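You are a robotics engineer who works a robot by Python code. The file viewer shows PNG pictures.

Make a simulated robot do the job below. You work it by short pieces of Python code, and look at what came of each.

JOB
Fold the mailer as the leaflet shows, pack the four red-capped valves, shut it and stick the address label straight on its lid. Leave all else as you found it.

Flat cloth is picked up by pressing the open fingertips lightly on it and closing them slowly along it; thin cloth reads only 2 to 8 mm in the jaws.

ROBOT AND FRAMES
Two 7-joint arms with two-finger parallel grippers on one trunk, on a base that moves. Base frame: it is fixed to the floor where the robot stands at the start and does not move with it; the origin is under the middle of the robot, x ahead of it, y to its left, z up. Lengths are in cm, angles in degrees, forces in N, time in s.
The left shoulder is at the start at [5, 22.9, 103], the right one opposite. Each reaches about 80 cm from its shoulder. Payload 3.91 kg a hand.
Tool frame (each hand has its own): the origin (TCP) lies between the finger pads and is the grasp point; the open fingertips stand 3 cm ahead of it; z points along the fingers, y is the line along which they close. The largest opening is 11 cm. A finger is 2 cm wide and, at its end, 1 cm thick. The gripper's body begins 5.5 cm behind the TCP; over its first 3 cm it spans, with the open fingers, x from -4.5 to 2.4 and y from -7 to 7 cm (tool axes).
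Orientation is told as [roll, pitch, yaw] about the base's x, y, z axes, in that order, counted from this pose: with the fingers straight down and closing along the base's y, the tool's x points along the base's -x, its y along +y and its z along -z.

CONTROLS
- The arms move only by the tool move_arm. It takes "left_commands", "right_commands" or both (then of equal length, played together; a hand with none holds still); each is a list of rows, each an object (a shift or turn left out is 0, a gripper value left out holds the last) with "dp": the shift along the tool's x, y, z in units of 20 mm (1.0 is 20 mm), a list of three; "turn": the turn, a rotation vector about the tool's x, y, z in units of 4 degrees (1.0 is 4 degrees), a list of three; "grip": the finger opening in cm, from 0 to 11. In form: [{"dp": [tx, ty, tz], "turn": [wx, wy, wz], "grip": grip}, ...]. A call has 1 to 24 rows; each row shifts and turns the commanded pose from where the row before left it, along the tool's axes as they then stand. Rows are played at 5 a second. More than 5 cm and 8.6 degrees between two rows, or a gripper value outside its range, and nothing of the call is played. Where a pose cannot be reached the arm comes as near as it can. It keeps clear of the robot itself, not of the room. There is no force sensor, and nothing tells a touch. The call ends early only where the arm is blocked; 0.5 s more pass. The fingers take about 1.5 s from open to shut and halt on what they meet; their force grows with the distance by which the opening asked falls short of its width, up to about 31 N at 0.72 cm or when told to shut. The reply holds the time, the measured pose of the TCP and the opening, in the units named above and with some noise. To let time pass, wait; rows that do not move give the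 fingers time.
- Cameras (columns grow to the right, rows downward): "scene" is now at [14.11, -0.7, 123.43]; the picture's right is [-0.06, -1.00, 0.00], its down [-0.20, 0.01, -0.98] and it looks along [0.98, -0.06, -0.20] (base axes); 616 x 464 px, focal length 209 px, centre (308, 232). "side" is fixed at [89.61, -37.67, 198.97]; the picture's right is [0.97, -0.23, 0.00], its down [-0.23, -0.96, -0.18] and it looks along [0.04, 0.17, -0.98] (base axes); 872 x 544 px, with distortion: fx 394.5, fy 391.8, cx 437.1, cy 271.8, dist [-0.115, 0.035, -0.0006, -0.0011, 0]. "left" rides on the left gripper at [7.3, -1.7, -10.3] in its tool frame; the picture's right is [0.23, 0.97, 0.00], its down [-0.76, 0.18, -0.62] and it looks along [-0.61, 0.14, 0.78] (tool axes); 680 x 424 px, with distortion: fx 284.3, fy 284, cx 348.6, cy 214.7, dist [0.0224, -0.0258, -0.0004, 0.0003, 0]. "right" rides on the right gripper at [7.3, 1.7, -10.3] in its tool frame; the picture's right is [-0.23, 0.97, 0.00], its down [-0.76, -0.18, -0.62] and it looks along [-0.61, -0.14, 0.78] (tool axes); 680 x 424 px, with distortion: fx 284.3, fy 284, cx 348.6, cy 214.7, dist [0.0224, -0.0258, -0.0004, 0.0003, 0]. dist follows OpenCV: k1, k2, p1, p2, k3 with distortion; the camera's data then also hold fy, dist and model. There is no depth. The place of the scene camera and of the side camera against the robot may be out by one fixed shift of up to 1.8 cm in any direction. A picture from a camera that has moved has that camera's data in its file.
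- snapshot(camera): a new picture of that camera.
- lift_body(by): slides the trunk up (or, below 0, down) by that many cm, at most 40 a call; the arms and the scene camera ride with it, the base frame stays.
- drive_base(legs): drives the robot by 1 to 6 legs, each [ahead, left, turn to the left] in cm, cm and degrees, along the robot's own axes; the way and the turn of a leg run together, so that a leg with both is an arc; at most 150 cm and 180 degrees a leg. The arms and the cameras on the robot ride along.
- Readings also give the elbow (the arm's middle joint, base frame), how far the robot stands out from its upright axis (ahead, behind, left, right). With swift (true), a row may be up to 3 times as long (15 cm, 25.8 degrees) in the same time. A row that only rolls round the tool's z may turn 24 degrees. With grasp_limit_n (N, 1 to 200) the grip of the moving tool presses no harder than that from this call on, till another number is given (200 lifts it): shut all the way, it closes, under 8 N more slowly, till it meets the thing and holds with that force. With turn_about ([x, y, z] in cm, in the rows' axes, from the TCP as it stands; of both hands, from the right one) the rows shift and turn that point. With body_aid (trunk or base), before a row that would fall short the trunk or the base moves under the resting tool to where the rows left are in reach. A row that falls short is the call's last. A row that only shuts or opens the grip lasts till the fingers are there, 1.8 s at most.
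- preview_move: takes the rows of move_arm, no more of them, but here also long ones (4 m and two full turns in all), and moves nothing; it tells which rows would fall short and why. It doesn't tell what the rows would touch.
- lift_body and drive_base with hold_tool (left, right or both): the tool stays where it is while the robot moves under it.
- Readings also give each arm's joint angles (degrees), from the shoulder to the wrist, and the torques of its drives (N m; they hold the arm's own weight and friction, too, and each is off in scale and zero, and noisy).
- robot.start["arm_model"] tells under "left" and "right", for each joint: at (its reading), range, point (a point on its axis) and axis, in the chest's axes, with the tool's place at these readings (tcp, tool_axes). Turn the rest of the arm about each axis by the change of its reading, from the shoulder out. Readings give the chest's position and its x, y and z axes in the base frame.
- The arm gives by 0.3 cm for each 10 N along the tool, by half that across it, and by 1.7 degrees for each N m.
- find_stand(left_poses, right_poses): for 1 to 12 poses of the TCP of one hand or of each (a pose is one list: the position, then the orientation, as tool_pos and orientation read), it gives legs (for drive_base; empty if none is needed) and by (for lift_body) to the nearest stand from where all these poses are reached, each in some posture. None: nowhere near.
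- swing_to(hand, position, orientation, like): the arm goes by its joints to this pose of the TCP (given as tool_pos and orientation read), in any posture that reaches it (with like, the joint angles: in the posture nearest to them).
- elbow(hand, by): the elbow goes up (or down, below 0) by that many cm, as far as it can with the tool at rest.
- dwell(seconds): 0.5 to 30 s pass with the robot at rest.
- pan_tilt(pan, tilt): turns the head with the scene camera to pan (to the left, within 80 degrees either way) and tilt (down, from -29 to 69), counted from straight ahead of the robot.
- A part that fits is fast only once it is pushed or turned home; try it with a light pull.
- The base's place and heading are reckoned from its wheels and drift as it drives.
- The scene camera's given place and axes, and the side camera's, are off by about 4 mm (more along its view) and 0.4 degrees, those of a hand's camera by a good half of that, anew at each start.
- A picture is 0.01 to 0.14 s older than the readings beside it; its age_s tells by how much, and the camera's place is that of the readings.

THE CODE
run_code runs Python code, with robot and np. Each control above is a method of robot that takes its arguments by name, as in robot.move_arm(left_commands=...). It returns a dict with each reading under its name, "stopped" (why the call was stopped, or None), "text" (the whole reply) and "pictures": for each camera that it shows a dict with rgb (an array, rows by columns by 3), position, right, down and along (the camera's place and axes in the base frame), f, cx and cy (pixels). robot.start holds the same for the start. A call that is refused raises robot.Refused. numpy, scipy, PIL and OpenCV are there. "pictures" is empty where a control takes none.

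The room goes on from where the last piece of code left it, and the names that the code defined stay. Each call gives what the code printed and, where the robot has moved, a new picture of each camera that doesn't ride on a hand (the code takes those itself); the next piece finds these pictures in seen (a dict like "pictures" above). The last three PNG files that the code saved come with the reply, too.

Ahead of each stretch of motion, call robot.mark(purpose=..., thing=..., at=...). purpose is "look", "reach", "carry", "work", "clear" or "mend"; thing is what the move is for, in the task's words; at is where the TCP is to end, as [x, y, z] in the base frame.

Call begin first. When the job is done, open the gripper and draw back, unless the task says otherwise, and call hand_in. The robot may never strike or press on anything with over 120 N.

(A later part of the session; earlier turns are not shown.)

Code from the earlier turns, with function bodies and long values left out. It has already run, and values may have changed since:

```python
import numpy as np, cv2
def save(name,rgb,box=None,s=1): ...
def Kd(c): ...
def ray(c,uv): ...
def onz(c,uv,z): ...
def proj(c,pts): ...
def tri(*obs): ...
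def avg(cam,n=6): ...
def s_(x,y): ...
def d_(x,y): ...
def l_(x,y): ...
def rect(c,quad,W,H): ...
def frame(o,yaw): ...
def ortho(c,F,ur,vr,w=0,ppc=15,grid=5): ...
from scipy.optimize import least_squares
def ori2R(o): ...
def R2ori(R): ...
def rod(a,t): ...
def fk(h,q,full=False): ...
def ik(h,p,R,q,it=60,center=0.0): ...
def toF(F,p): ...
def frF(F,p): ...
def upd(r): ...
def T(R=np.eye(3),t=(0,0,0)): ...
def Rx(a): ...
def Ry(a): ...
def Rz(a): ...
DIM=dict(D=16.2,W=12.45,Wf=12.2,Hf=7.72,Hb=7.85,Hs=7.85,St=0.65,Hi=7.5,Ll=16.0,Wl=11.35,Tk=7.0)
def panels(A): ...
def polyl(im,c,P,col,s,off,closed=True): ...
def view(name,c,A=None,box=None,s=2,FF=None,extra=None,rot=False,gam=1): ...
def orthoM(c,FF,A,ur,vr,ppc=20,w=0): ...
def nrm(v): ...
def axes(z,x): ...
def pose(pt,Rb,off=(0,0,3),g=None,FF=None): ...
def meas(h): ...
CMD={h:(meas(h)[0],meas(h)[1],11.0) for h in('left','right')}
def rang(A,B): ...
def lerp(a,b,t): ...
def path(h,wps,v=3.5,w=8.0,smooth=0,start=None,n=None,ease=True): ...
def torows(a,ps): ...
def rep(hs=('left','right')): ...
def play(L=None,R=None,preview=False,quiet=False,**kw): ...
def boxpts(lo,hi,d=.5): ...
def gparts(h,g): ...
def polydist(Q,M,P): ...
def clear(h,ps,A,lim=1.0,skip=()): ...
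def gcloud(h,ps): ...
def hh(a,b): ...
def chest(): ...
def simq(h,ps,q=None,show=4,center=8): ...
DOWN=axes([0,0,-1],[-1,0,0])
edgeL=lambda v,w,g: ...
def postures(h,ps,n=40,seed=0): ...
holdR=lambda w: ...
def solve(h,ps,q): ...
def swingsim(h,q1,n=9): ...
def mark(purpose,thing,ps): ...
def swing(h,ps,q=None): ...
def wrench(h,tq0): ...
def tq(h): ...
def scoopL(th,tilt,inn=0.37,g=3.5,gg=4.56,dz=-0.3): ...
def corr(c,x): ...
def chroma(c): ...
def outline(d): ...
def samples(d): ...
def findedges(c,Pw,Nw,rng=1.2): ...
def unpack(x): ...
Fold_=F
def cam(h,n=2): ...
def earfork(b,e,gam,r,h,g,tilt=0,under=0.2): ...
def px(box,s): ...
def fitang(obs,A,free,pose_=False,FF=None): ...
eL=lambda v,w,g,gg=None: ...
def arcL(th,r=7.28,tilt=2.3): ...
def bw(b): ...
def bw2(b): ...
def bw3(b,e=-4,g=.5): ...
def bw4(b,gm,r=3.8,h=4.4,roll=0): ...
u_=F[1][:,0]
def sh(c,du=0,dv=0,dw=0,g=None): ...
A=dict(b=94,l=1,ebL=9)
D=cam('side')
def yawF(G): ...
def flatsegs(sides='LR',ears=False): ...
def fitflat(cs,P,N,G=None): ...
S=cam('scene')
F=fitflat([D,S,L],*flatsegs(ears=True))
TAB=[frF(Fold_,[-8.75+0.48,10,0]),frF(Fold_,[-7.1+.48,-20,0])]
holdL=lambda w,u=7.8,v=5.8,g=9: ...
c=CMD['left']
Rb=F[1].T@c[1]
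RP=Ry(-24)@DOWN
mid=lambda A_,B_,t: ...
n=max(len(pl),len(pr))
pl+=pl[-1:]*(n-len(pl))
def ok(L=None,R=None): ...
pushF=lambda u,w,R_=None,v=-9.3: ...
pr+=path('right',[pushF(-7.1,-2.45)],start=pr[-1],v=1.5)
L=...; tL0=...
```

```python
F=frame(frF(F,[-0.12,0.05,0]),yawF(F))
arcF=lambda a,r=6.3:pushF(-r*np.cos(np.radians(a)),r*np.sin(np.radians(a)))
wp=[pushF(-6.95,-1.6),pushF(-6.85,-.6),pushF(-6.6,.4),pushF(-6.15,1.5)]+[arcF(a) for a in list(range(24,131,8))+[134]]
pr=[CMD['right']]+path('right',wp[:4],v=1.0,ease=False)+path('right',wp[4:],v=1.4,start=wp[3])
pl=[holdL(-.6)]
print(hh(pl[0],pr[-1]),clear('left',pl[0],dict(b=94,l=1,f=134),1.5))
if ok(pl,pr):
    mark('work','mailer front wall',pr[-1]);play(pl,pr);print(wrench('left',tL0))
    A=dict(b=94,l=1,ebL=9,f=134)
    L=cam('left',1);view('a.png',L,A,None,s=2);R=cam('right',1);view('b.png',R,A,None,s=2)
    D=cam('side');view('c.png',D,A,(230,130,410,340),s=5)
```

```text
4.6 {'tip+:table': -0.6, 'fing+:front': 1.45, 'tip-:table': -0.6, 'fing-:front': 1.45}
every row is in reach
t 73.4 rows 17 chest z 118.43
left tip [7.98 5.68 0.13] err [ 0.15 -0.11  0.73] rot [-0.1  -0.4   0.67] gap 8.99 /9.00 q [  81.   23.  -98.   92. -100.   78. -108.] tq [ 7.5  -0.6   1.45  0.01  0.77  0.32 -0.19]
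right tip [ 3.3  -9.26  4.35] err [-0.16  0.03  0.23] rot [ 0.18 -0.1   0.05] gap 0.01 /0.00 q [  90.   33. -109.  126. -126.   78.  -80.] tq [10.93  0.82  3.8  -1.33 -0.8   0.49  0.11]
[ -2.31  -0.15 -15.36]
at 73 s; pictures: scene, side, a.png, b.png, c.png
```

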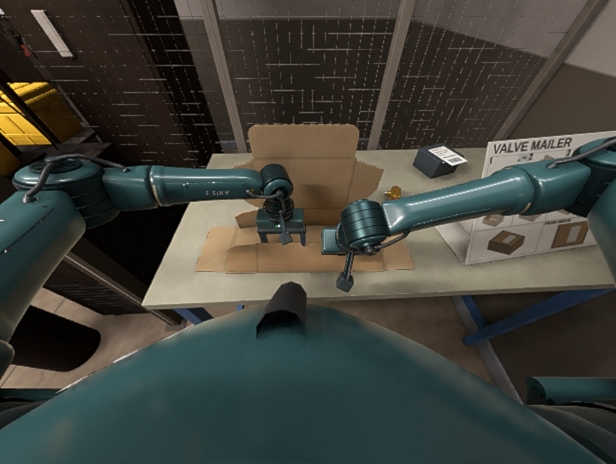

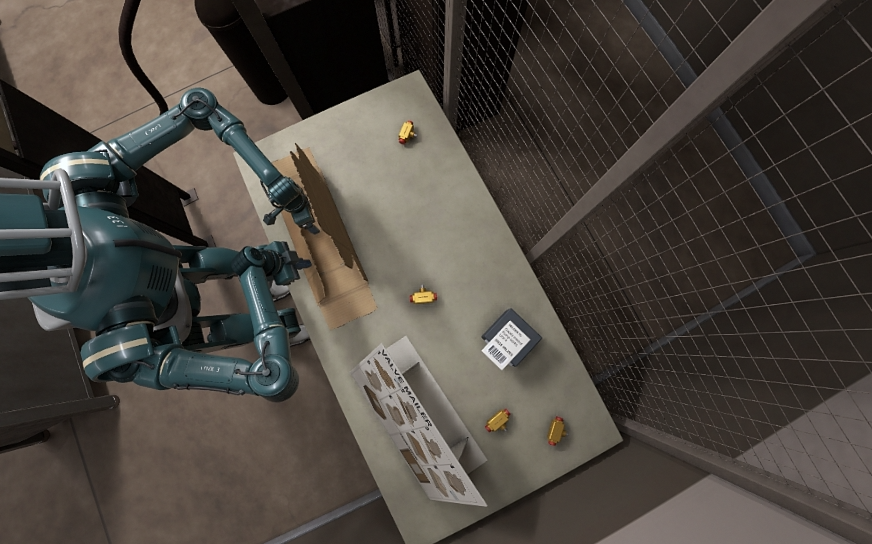

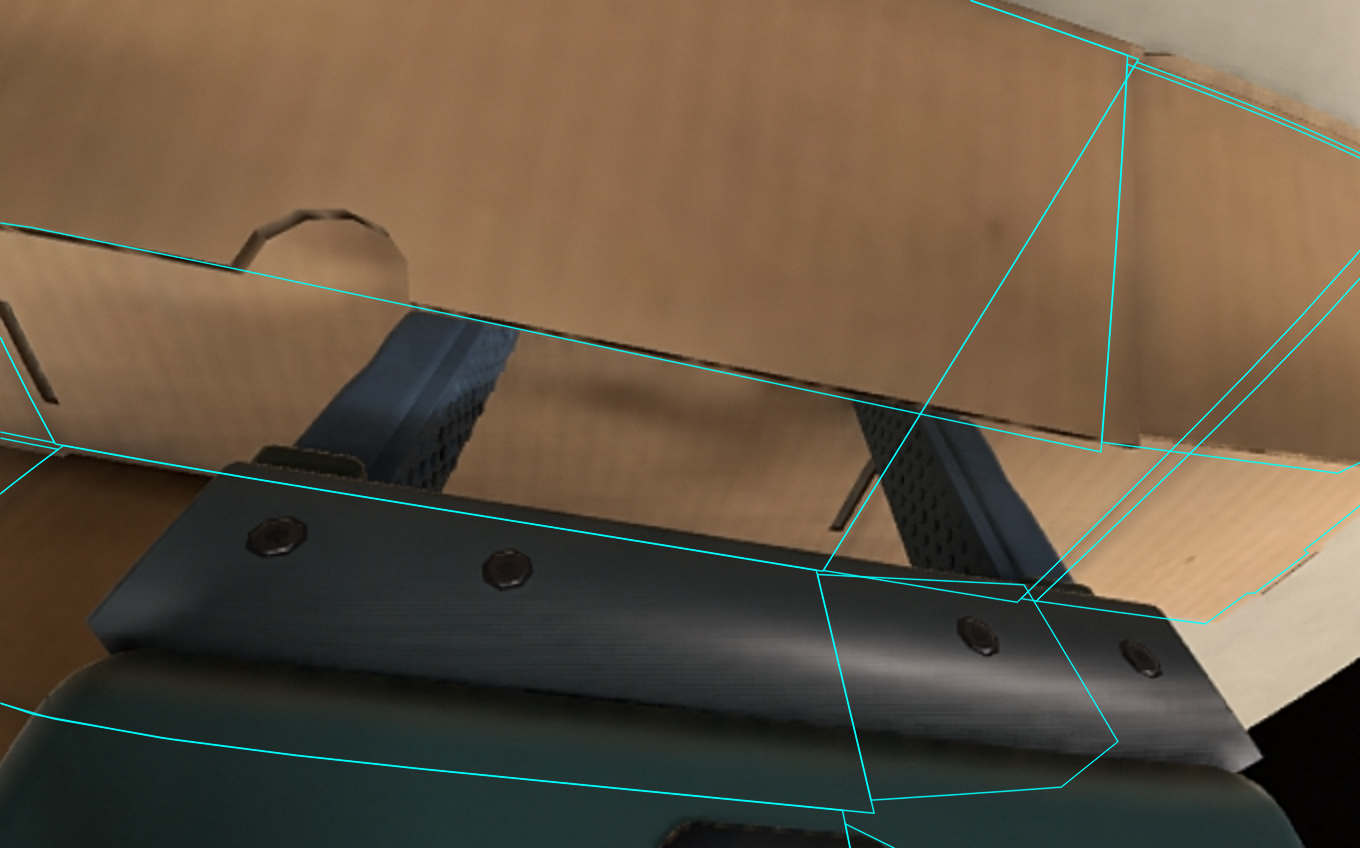

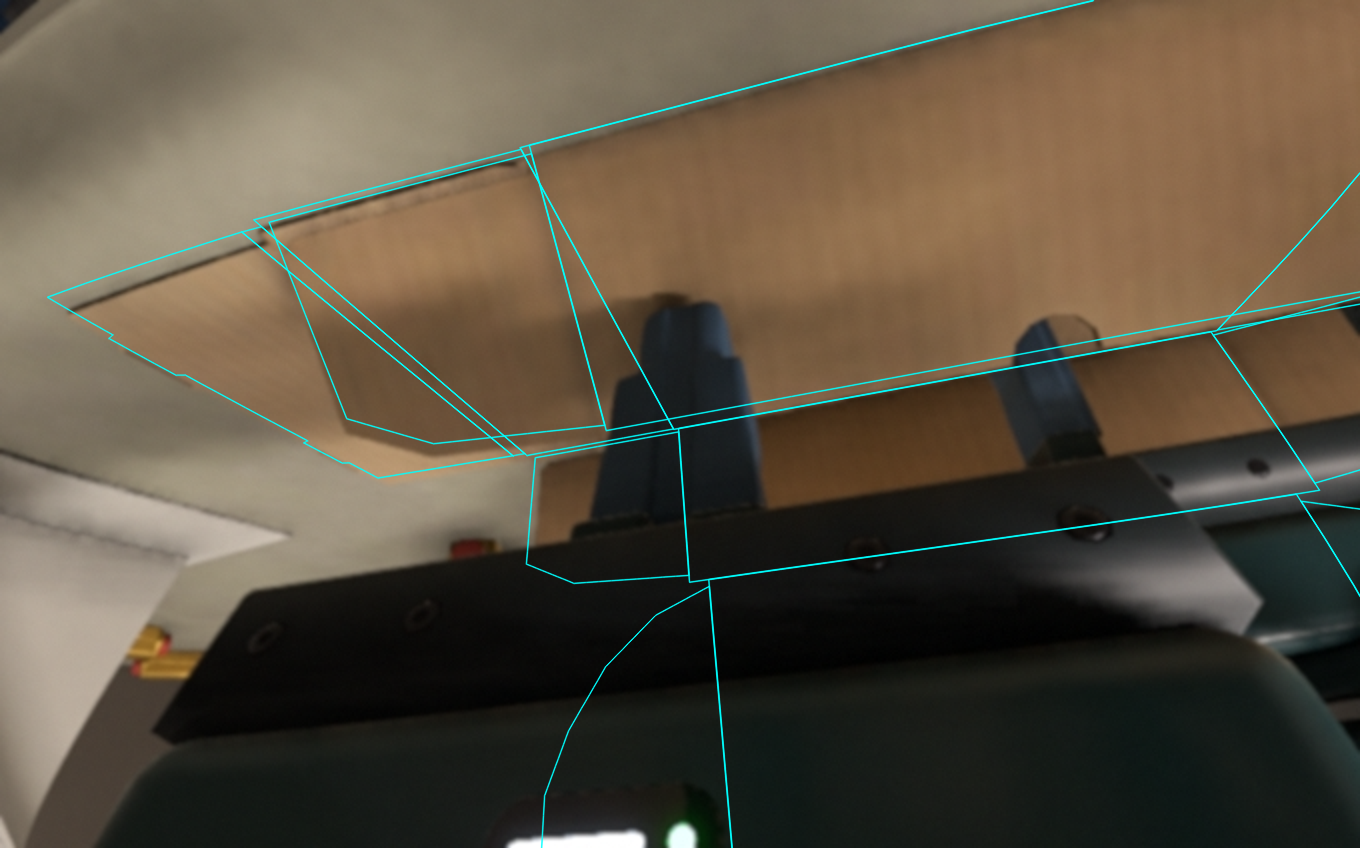

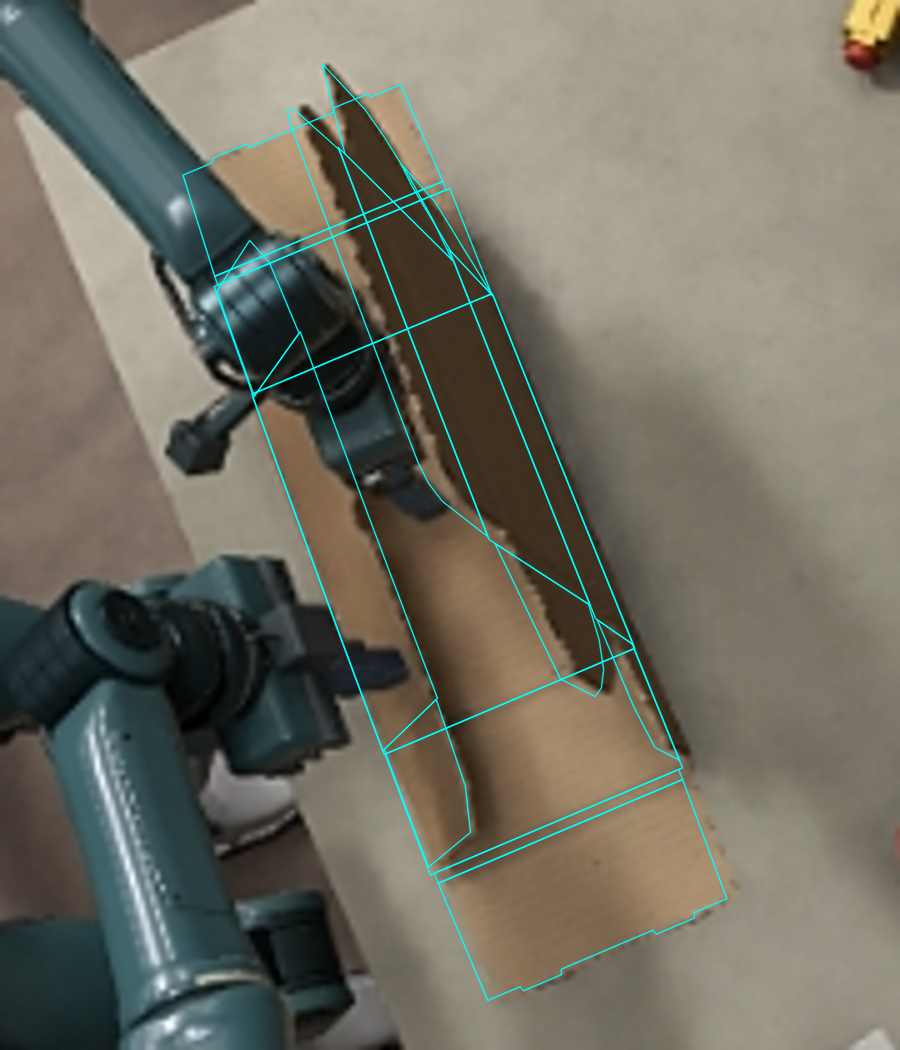

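```python
mark('work','mailer front wall',arcF(138))
play(None,[arcF(136),arcF(138),arcF(138)],quiet=True)
# ear pusher: one finger, outer face of the ear; s=+1 left side, -1 right side
wp=[arcF(122,6.4),arcF(104,6.6),arcF(84,6.9),pose([-3.5,-13,6],Ry(-12)@DOWN,(0,0,3),0.0),pose([-2.6,-18.3,3.0],DOWN,(0,0,3),0.0)]
pr=path('right',wp,v=2,smooth=1)
print([clear('right',p,dict(b=94,f=93),.6) for p in pr])
mark('reach','mailer front ear',pr[-1])
if ok(None,pr):
    play(None,pr)
    A=dict(b=94,l=1,ebL=9,f=93)
    D=cam('side');S=cam('scene');L=cam('left',1);R=cam('right',1);F=fitflat([D,S,L,R],*flatsegs())
    view('a.png',L,A,None,s=2);view('b.png',R,A,None,s=2);view('c.png',D,A,(230,130,410,340),s=5)
```

```text
[{'tip+:front': 0.53, 'fing+:front': 0.09, 'tip-:front': 0.53, 'fing-:front': 0.09}, {'tip+:front': 0.09, 'fing+:front': 0.59, 'tip-:front': 0.09, 'fing-:front': 0.59}, {'tip+:front': 0.09, 'tip-:front': 0.09}, {}, {}, {}, {}, {}, {}, {}]
every row is in reach
t 76.6 rows 10 chest z 119.19
left tip [7.97 5.68 0.13] err [ 0.15 -0.11  0.73] rot [-0.1  -0.3   0.57] gap 8.99 /9.00 q [  80.   22.  -99.   92. -100.   78. -108.] tq [ 7.42 -1.26  1.6  -0.09  0.55  0.17 -0.23]
right tip [ -2.68 -18.24   2.98] err [-0.08  0.04 -0.02] rot [0.3  0.1  0.07] gap 0.01 /0.00 q [  90.   51. -109.  125. -101.   75. -104.] tq [ 9.77  0.45  4.86  0.53  0.15 -0.07  0.01]
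fit [ 0.21 -0.18  0.99] [62, 43, 10, 17] 0.34
at 77 s; pictures: scene, side, a.png, b.png, c.png
```

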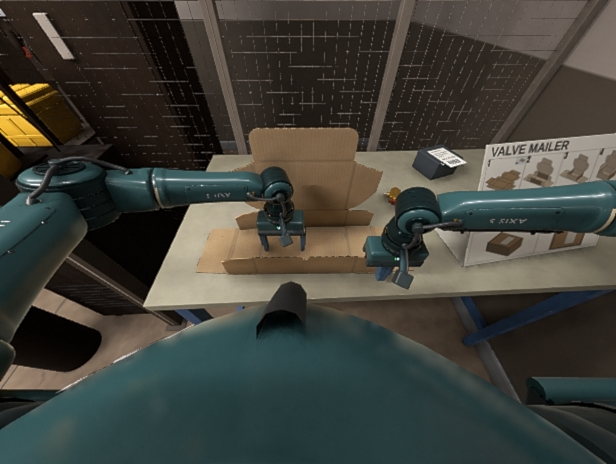

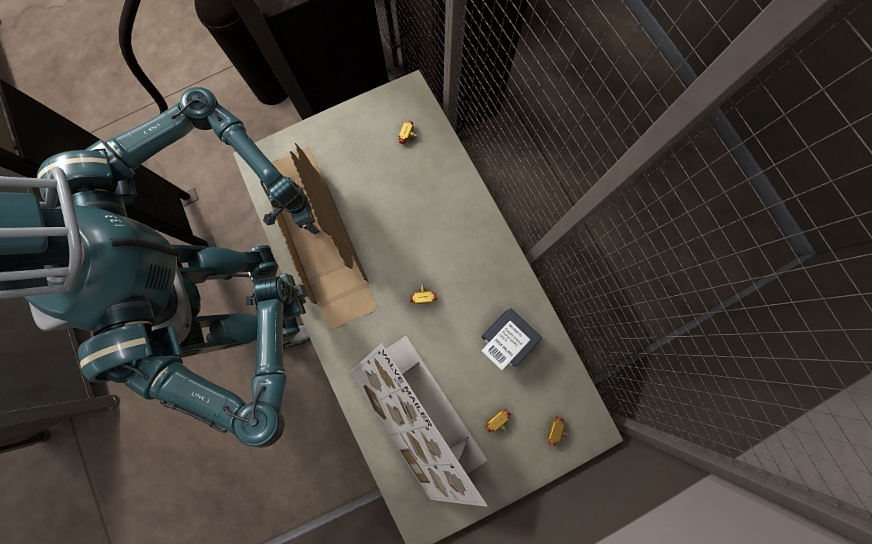

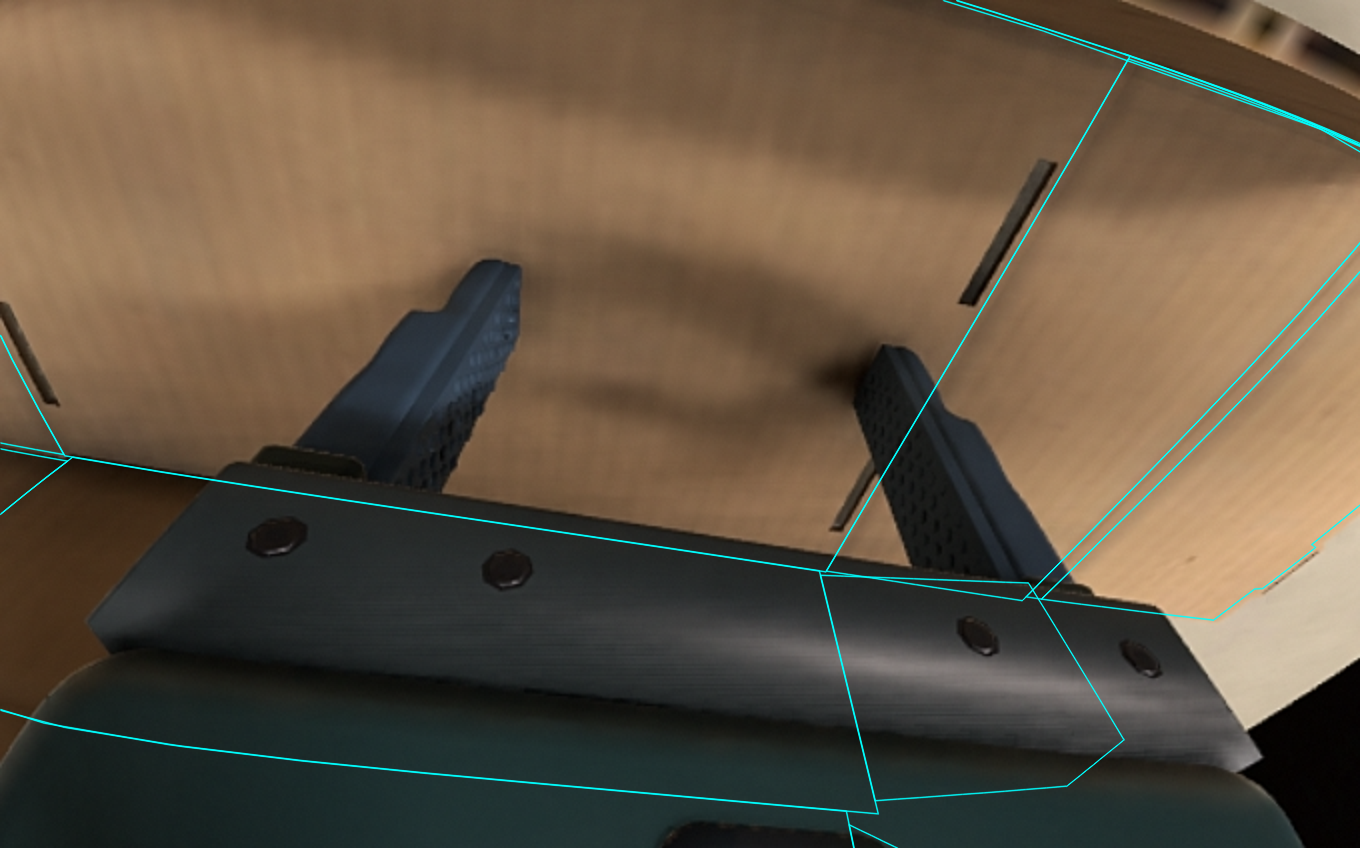

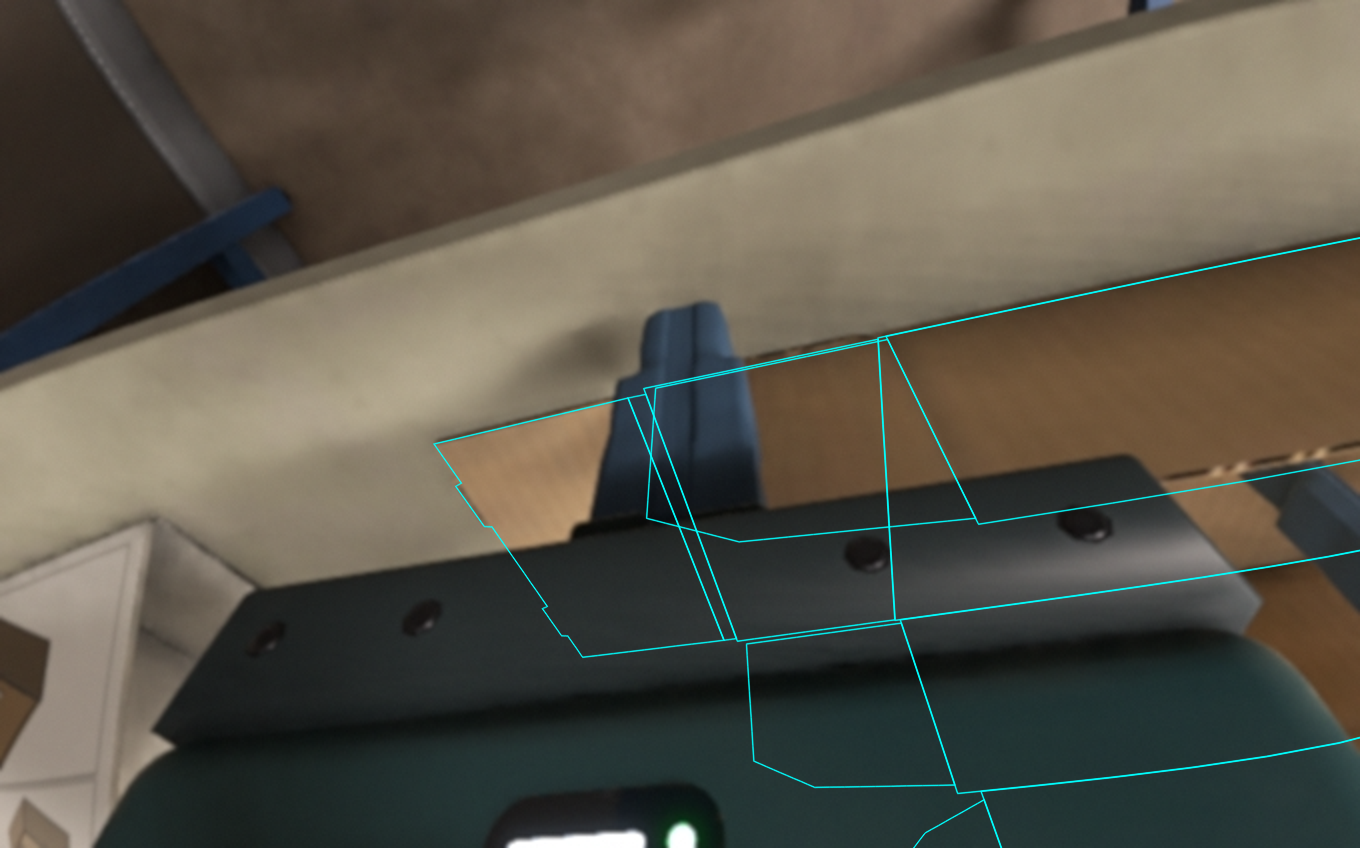

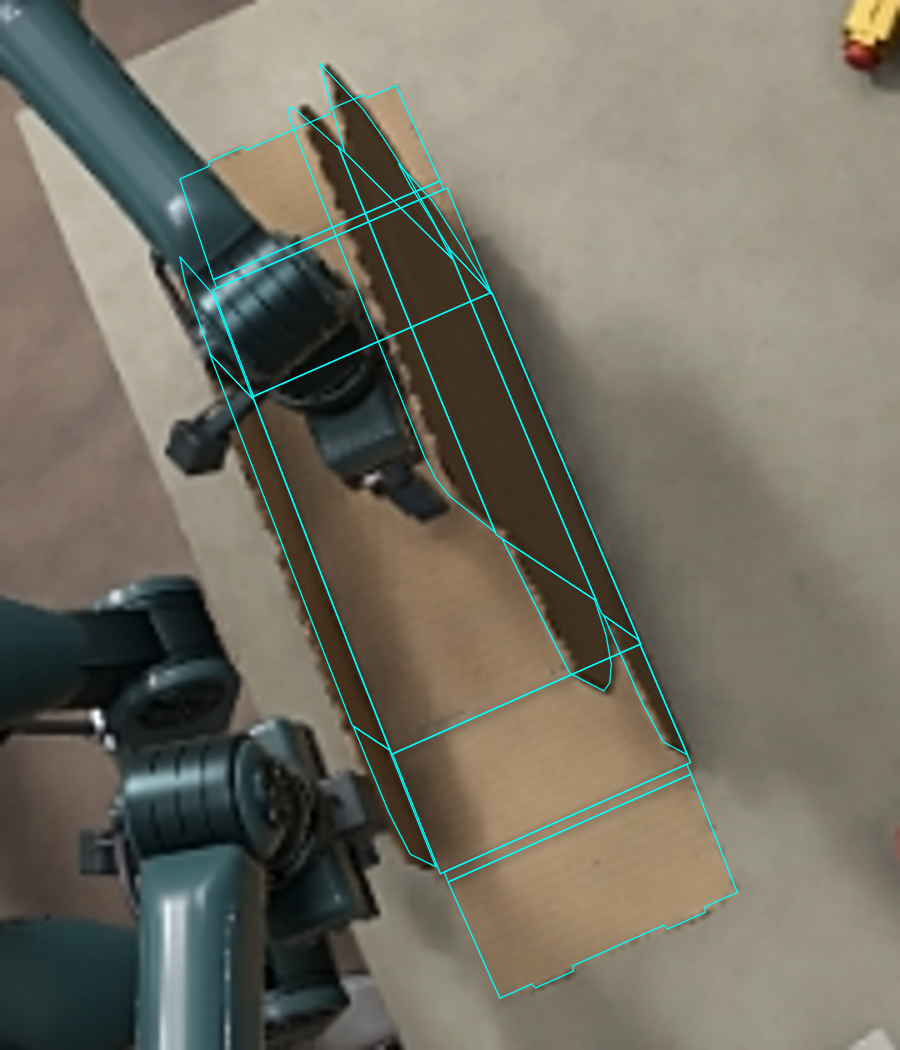

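```python
def earpush(s,back,e,g=0,w=2.0,rc=5.8,tilt=0,gap=0):
    # s: +1 left, -1 right; vertical hand, camera towards the robot; pushes with the inner finger (or both, if shut)
    a=np.radians(e);k=-1 if back else 1
    d=np.array([k*np.sin(a),s*np.cos(a)]);n=np.array([-k*np.cos(a),s*np.sin(a)])
    hv=1.5 if g==0 else .75
    c=np.array([DIM['D'] if back else 0,s*DIM['Wf']])+d*rc+n*(.18+gap+abs(n[0])+abs(n[1])*hv)
    y=0 if g==0 else -s*(g/2+.75)
    return pose([c[0],c[1],w+3],Rx(-s*tilt)@DOWN,(0,y,0),float(g))
pr=path('right',[earpush(-1,0,e) for e in list(range(0,130,10))+[132]],v=1.5)
A=dict(b=94,l=0,ebL=9,f=91)
print(hh(CMD['left'],pr[-1]),clear('right',pr[-1],{**A,'efR':131}))
for e in(-8,0,15,30,45,60,75,90,110,132):
    p=earpush(-1,1,e,11,tilt=np.interp(e,[0,60],[12,0]));print(e,clear('right',p,{**A,'efR':90,'ebR':max(e,0)},1.5),hh(CMD['left'],p))
mark('work','mailer front ear',pr[-1])
if ok(None,pr):
    play(None,pr)
    A['efR']=131
    L=cam('left',1);R=cam('right',1);view('a.png',L,A,None,s=2);view('b.png',R,A,None,s=2)
```

```text
4.0 {'tip+:efR': 0.39, 'fing+:efR': 0.0}
-8 {'tip+:ebR': 1.2, 'fing+:ebR': 1.4, 'tip-:table': -0.59, 'body:wR': 1.38} 18.6
0 {'tip+:ebR': 0.31, 'fing+:ebR': 0.52, 'tip-:table': -0.59, 'body:wR': 1.49} 18.4
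15 {'tip+:ebR': 0.33, 'fing+:ebR': 0.53, 'tip-:table': 0.04, 'body:wR': 1.24} 18.1
30 {'tip+:ebR': 0.4, 'fing+:ebR': 0.49, 'tip-:table': 0.68, 'body:wR': 0.7} 17.6
45 {'tip+:ebR': 0.53, 'fing+:ebR': 0.44, 'tip-:table': 1.34, 'body:wR': 0.18} 16.6
60 {'tip+:ebR': 0.69, 'fing+:ebR': 0.36, 'body:wR': 0.44, 'wrist:wR': 1.14} 15.3
75 {'tip+:ebR': 0.7, 'fing+:ebR': 0.27, 'body:wR': 0.62, 'wrist:wR': 0.86} 13.9
90 {'tip+:ebR': 0.68, 'fing+:ebR': 0.18, 'body:wR': 0.22, 'wrist:wR': 0.6} 12.2
110 {'tip+:ebR': 0.53, 'fing+:ebR': 0.02, 'body:wR': 0.29, 'wrist:wR': 0.42} 10.4
132 {'tip+:ebR': 0.31, 'fing+:ebR': 0.06, 'body:lid': 1.33, 'body:wR': 0.02, 'wrist:wR': 0.01} 8.4
every row is in reach
t 79.3 rows 12 chest z 119.63
left tip [7.95 5.9  0.06] err [0.24 0.05 0.66] rot [ 0.09 -0.5   0.17] gap 9.01 /9.00 q [  80.   22.  -99.   92. -100.   77. -109.] tq [ 8.06 -2.26  2.46  1.17  0.97 -0.52 -0.08]
right tip [ 5.6  -9.88  2.04] err [-0.02 -0.1   0.04] rot [-0.1   0.2  -0.22] gap 0.01 /0.00 q [  87.   30. -105.  101.  -96.   74. -109.] tq [13.61 -0.62  6.19  0.28  0.01 -0.59  0.05]
at 79 s; pictures: scene, side, a.png, b.png
```

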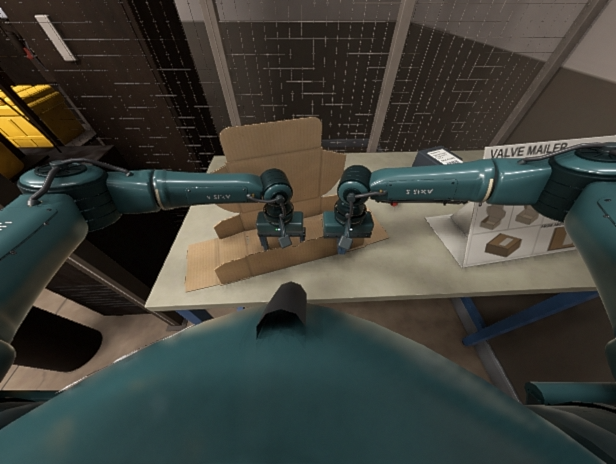

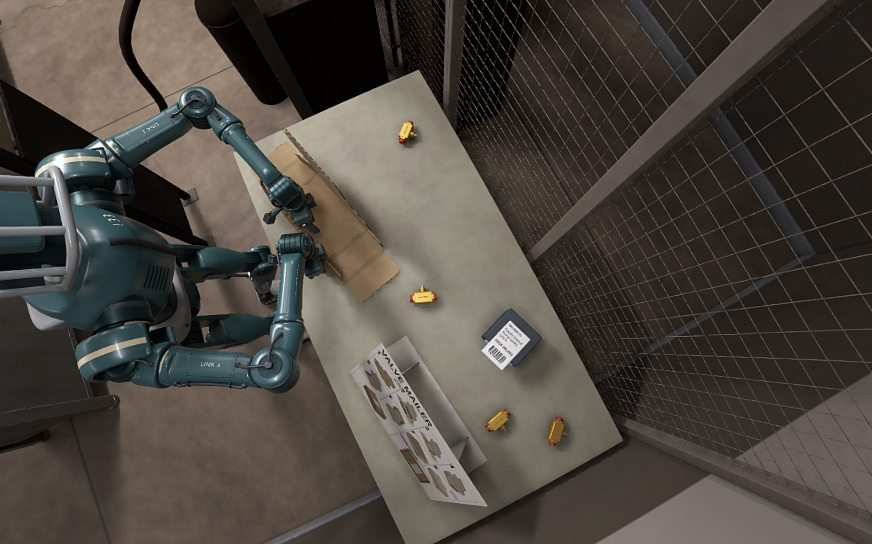

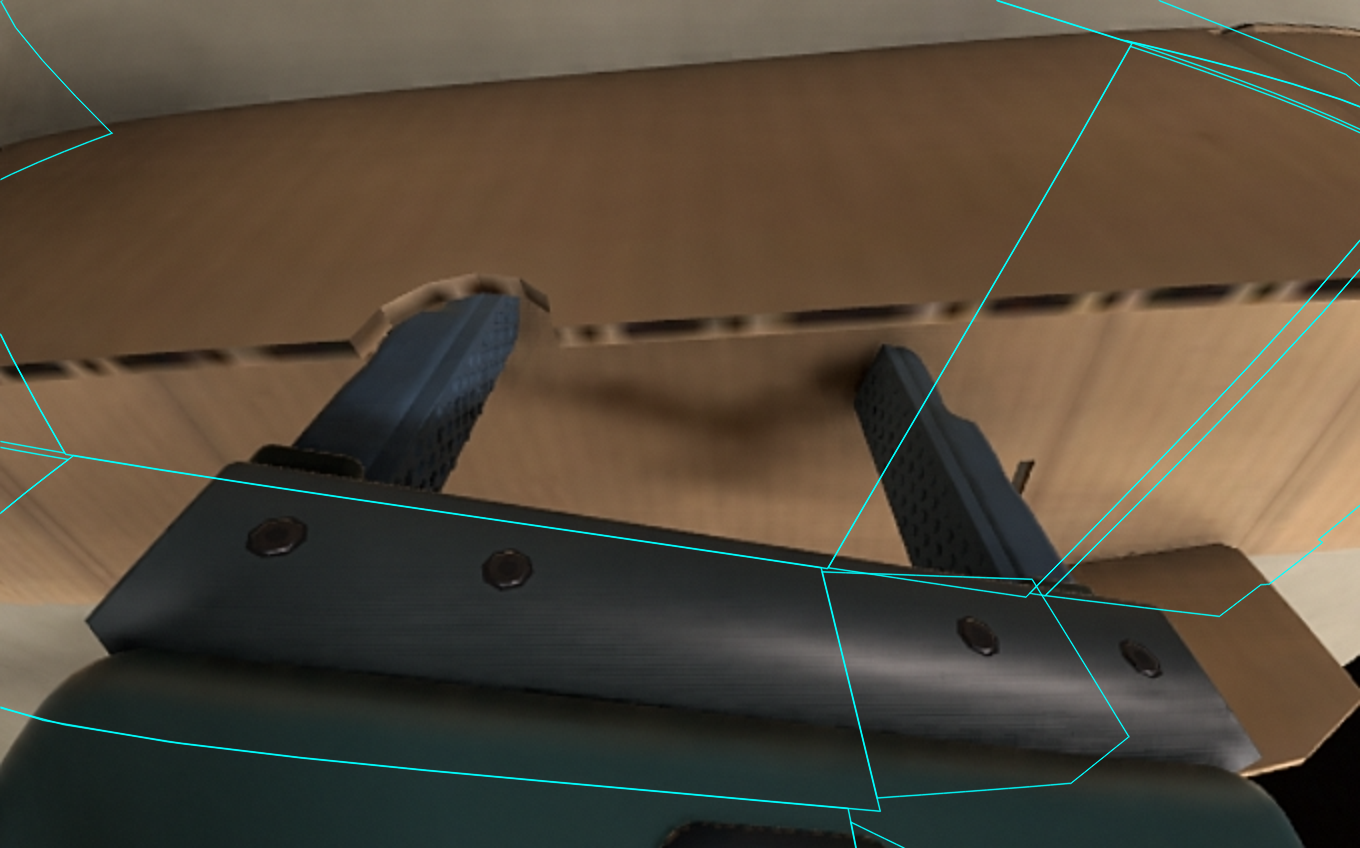

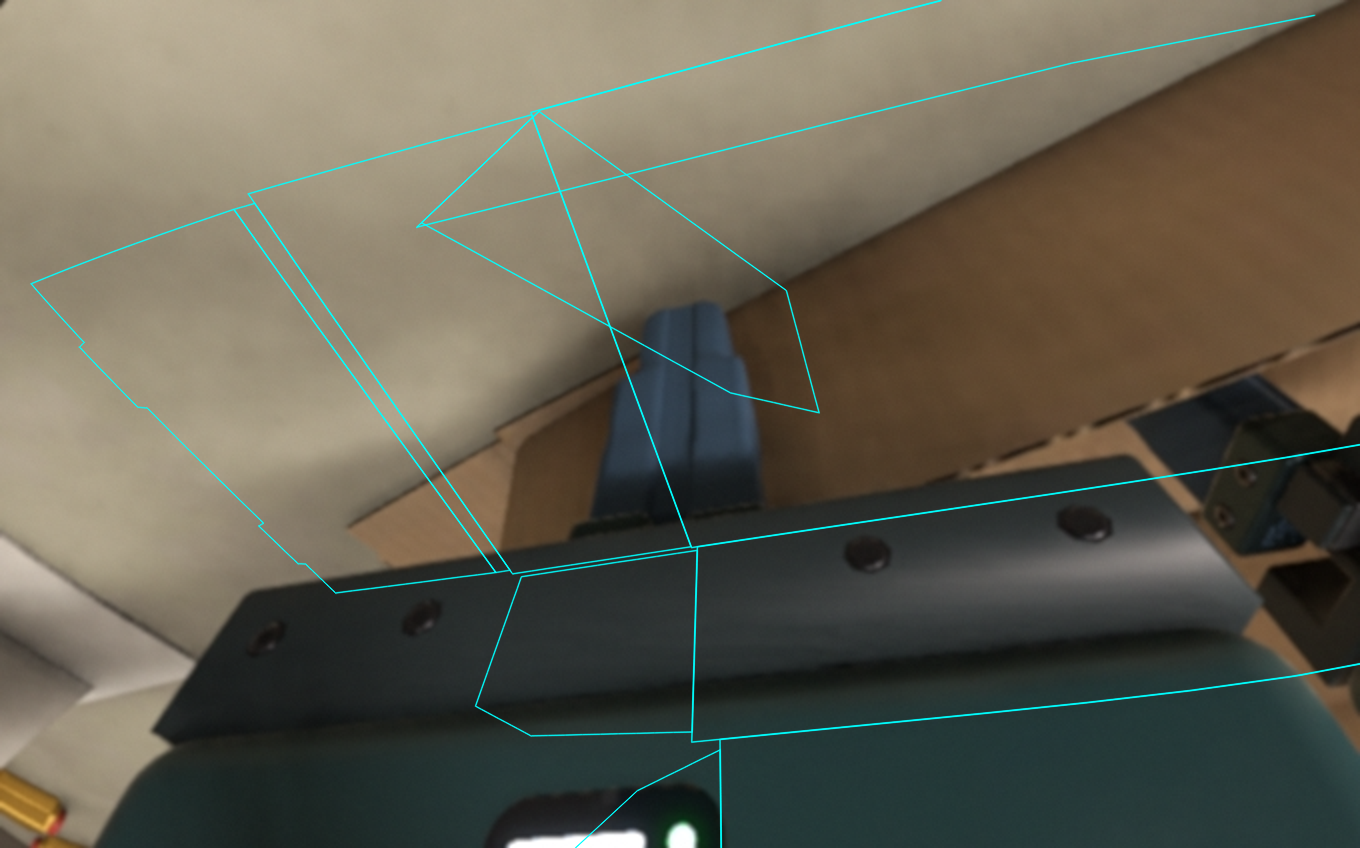

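```python
D=cam('side');S=cam('scene')
G=frame(frF(F,[2.8,1.2,0]),yawF(F)+17)
for i in range(2): G=fitflat([D,S,L,R],*flatsegs(),G=G)
print(toF(F,G[0]),yawF(G)-yawF(F),'holder in box',toF(G,CMD['left'][0]),wrench('left',tL0))
A=dict(b=94,l=0,ebL=9,f=92,efR=22)
view('a.png',D,A,(230,110,430,340),s=5,FF=G);view('b.png',R,A,None,s=2,FF=G);view('c.png',S,A,(170,100,430,310),s=5,FF=G)
```

```text
fit [ 0.49  0.62 -0.17] [54, 59, 4, 16] 0.59
fit [ 0.  0. -0.] [54, 59, 4, 16] 0.59
[3.09 1.94 0.  ] 16.826560853338997 holder in box [5.53 2.4  2.4 ] [ -2.37  -4.07 -14.64]
at 79 s; pictures: a.png, b.png, c.png
```

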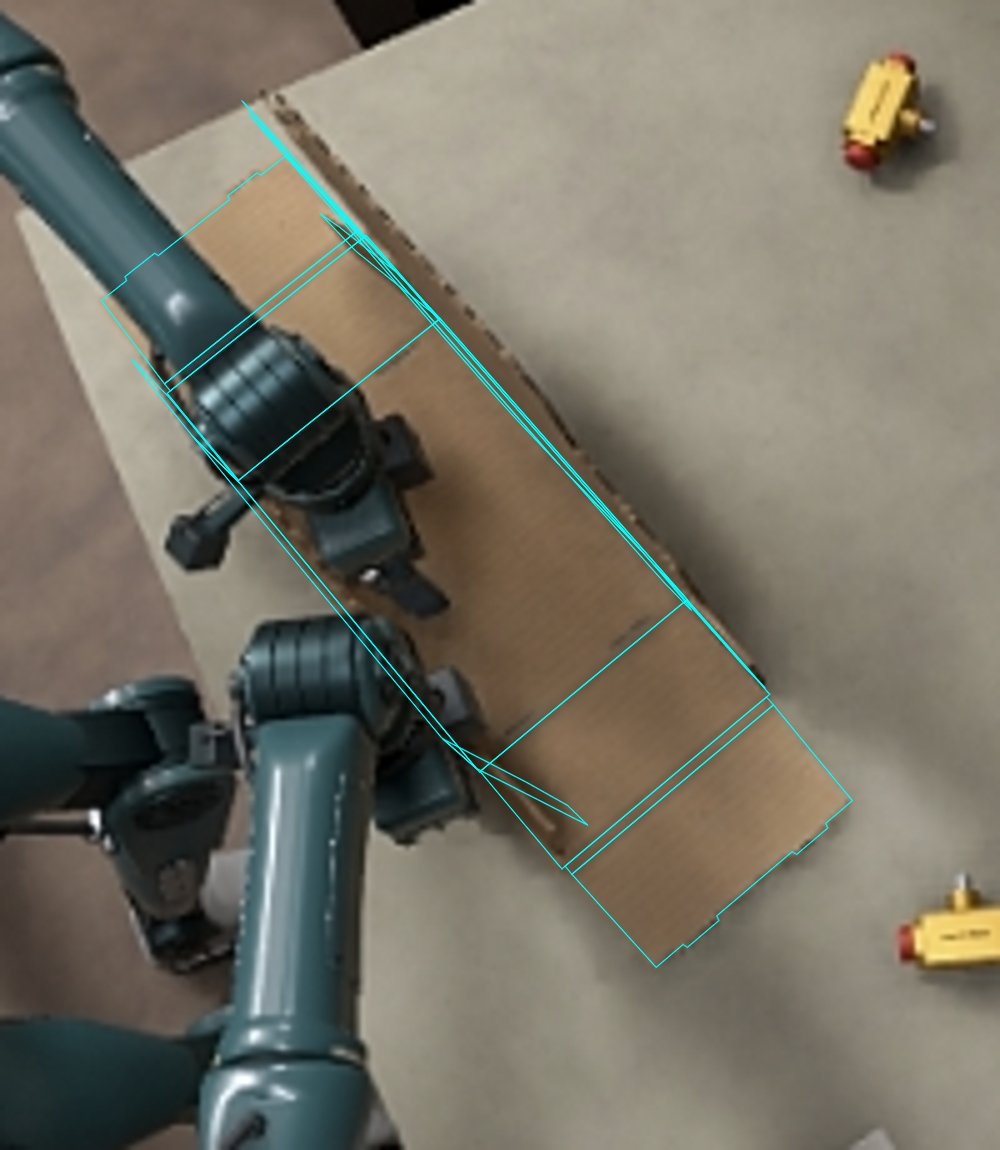

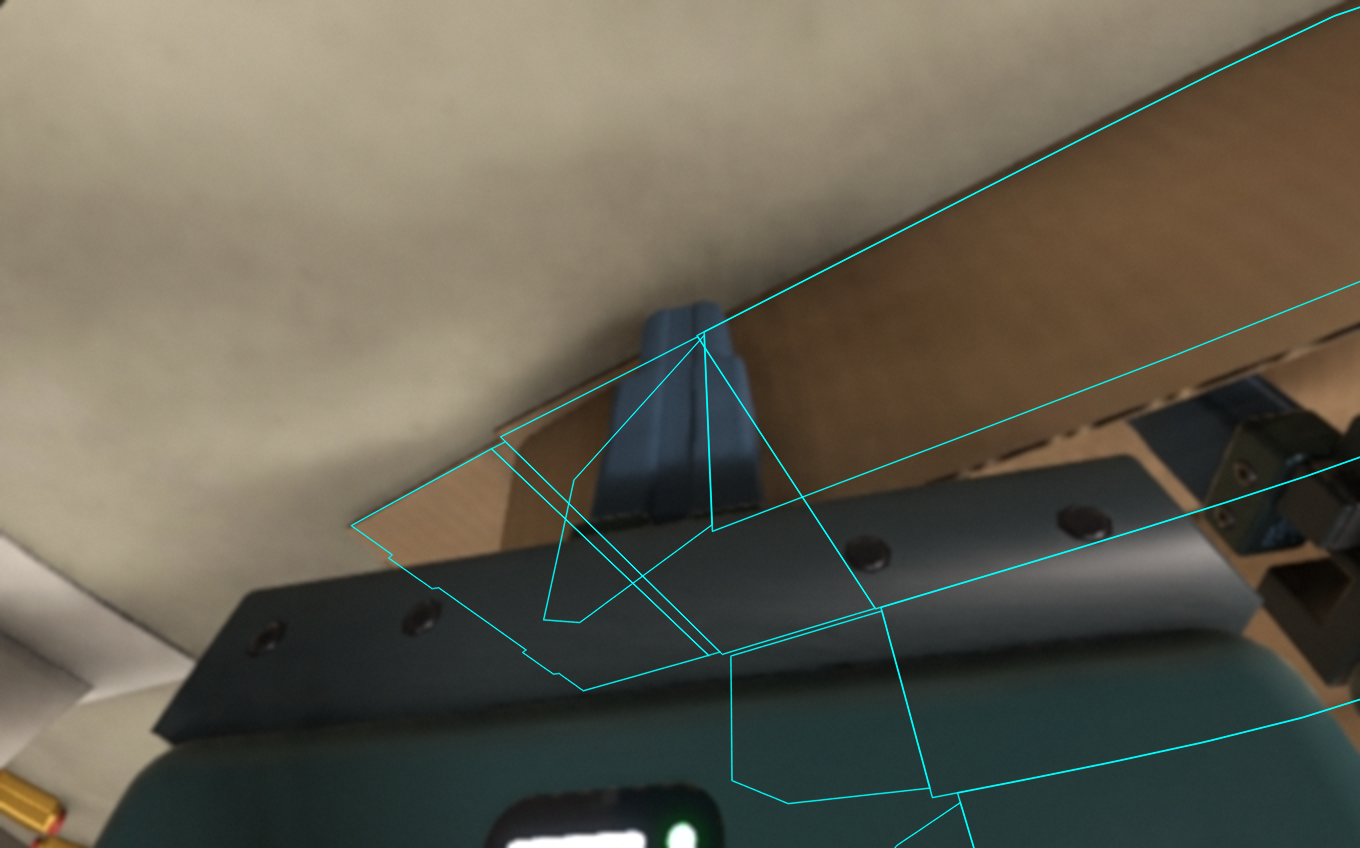

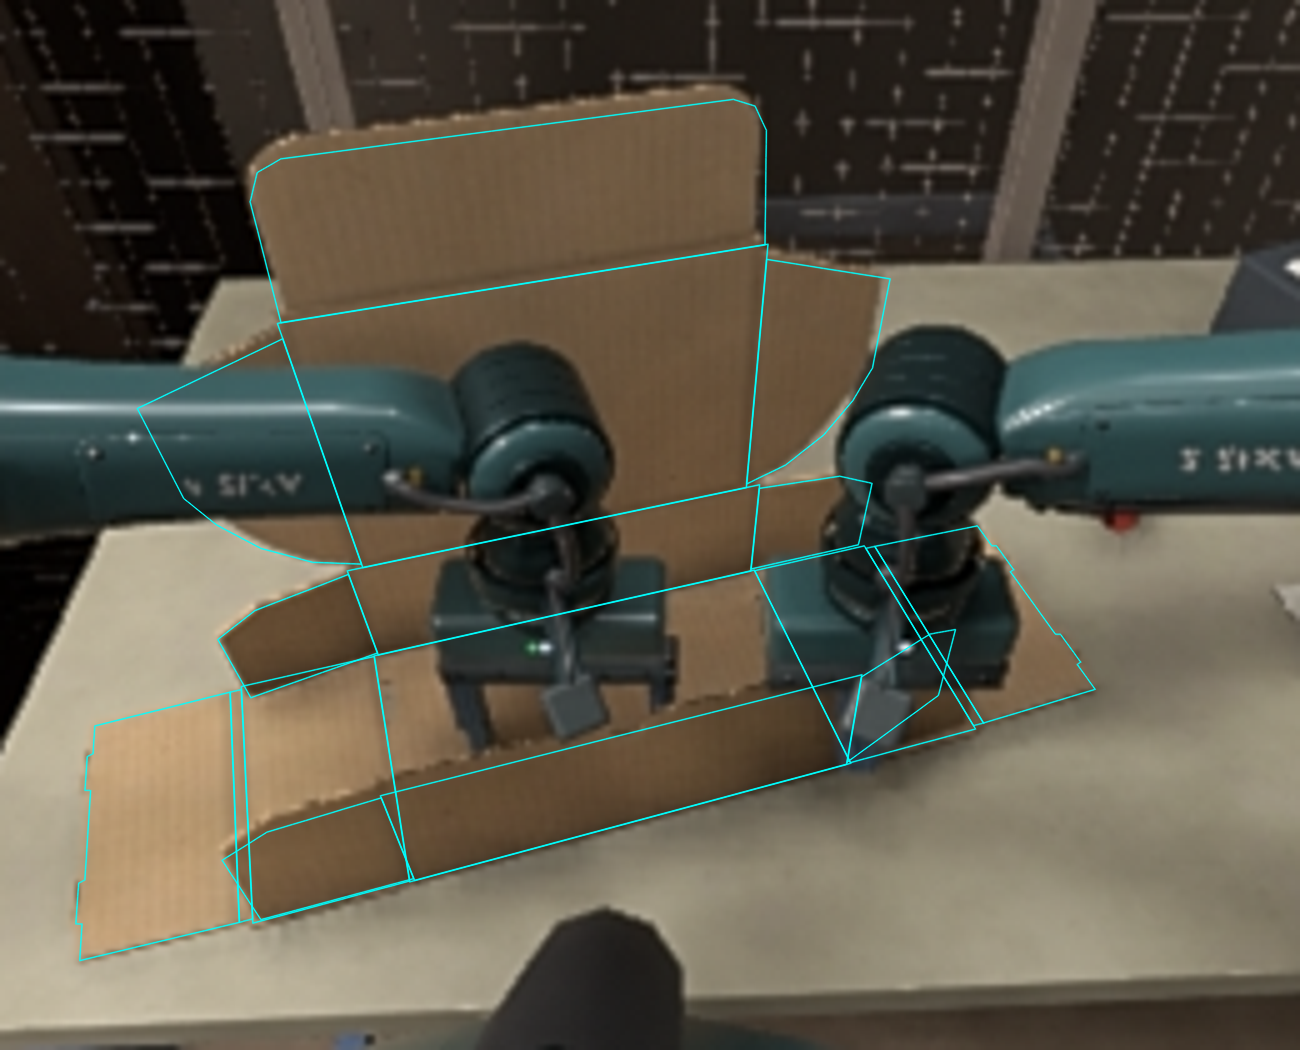

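```python
Fw=F   # a frame fixed to the table
cL=CMD['left'];Gt=frame(frF(F,[0.8,5.0,0]),yawF(F)-1)
hb=toF(G,cL[0]);Rb=G[1].T@cL[1]
endL=(frF(Gt,hb),Gt[1]@Rb,9.0)
pr=path('right',[pose([3.5,-11.5,5],DOWN,g=0.0),pose([-3.5,-14.5,5],Rx(15)@DOWN,g=0.0)],smooth=1,v=2.5)
pl=[cL]*3+path('left',[endL],v=.8,w=3)
mark('mend','mailer',endL)
print(len(pl),len(pr),min(hh(a,b) for a,b in zip(pl,pr+pr[-1:]*20)))
if ok(pl,pr):
    play(pl,pr)
    D=cam('side');S=cam('scene');L=cam('left',1);R=cam('right',1);G2=Gt
    for i in range(2): G2=fitflat([D,S,L,R],*flatsegs(),G=G2)
    F=G2;print(toF(Fw,F[0]),yawF(F),'holder',toF(F,CMD['left'][0]))
    A=dict(b=93,l=0,ebL=9,f=91,efR=0)
    view('a.png',D,A,(230,110,430,340),s=5);view('b.png',R,A,None,s=2)
```

```text
11 7 4.7
every row is in reach
t 82.1 rows 11 chest z 119.67
left tip [ 6.57  7.14 -0.01] err [ 0.18 -0.16  0.59] rot [-0.25 -0.44  0.49] gap 8.93 /9.00 q [  80.   26. -100.   96. -101.   76. -124.] tq [ 7.57  0.53  0.39 -0.97  0.19  0.76 -0.13]
right tip [ -3.46 -14.53   5.01] err [ 0.03 -0.04  0.  ] rot [ 0.2  -0.2  -0.22] gap 0.01 /0.00 q [  86.   56. -102.  127.  -97.   64. -110.] tq [ 9.52  0.18  4.68  0.71  0.13 -0.23  0.04]
fit [-34.52  -4.22   4.34] [9, 0, 0, 0] 0.41
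fit [0. 0. 0.] [0, 0, 0, 0] 0.0
[-33.79   1.38   0.  ] 14.358254546518166 holder [40.44  3.58  2.4 ]
at 82 s; pictures: scene, side, a.png, b.png
```

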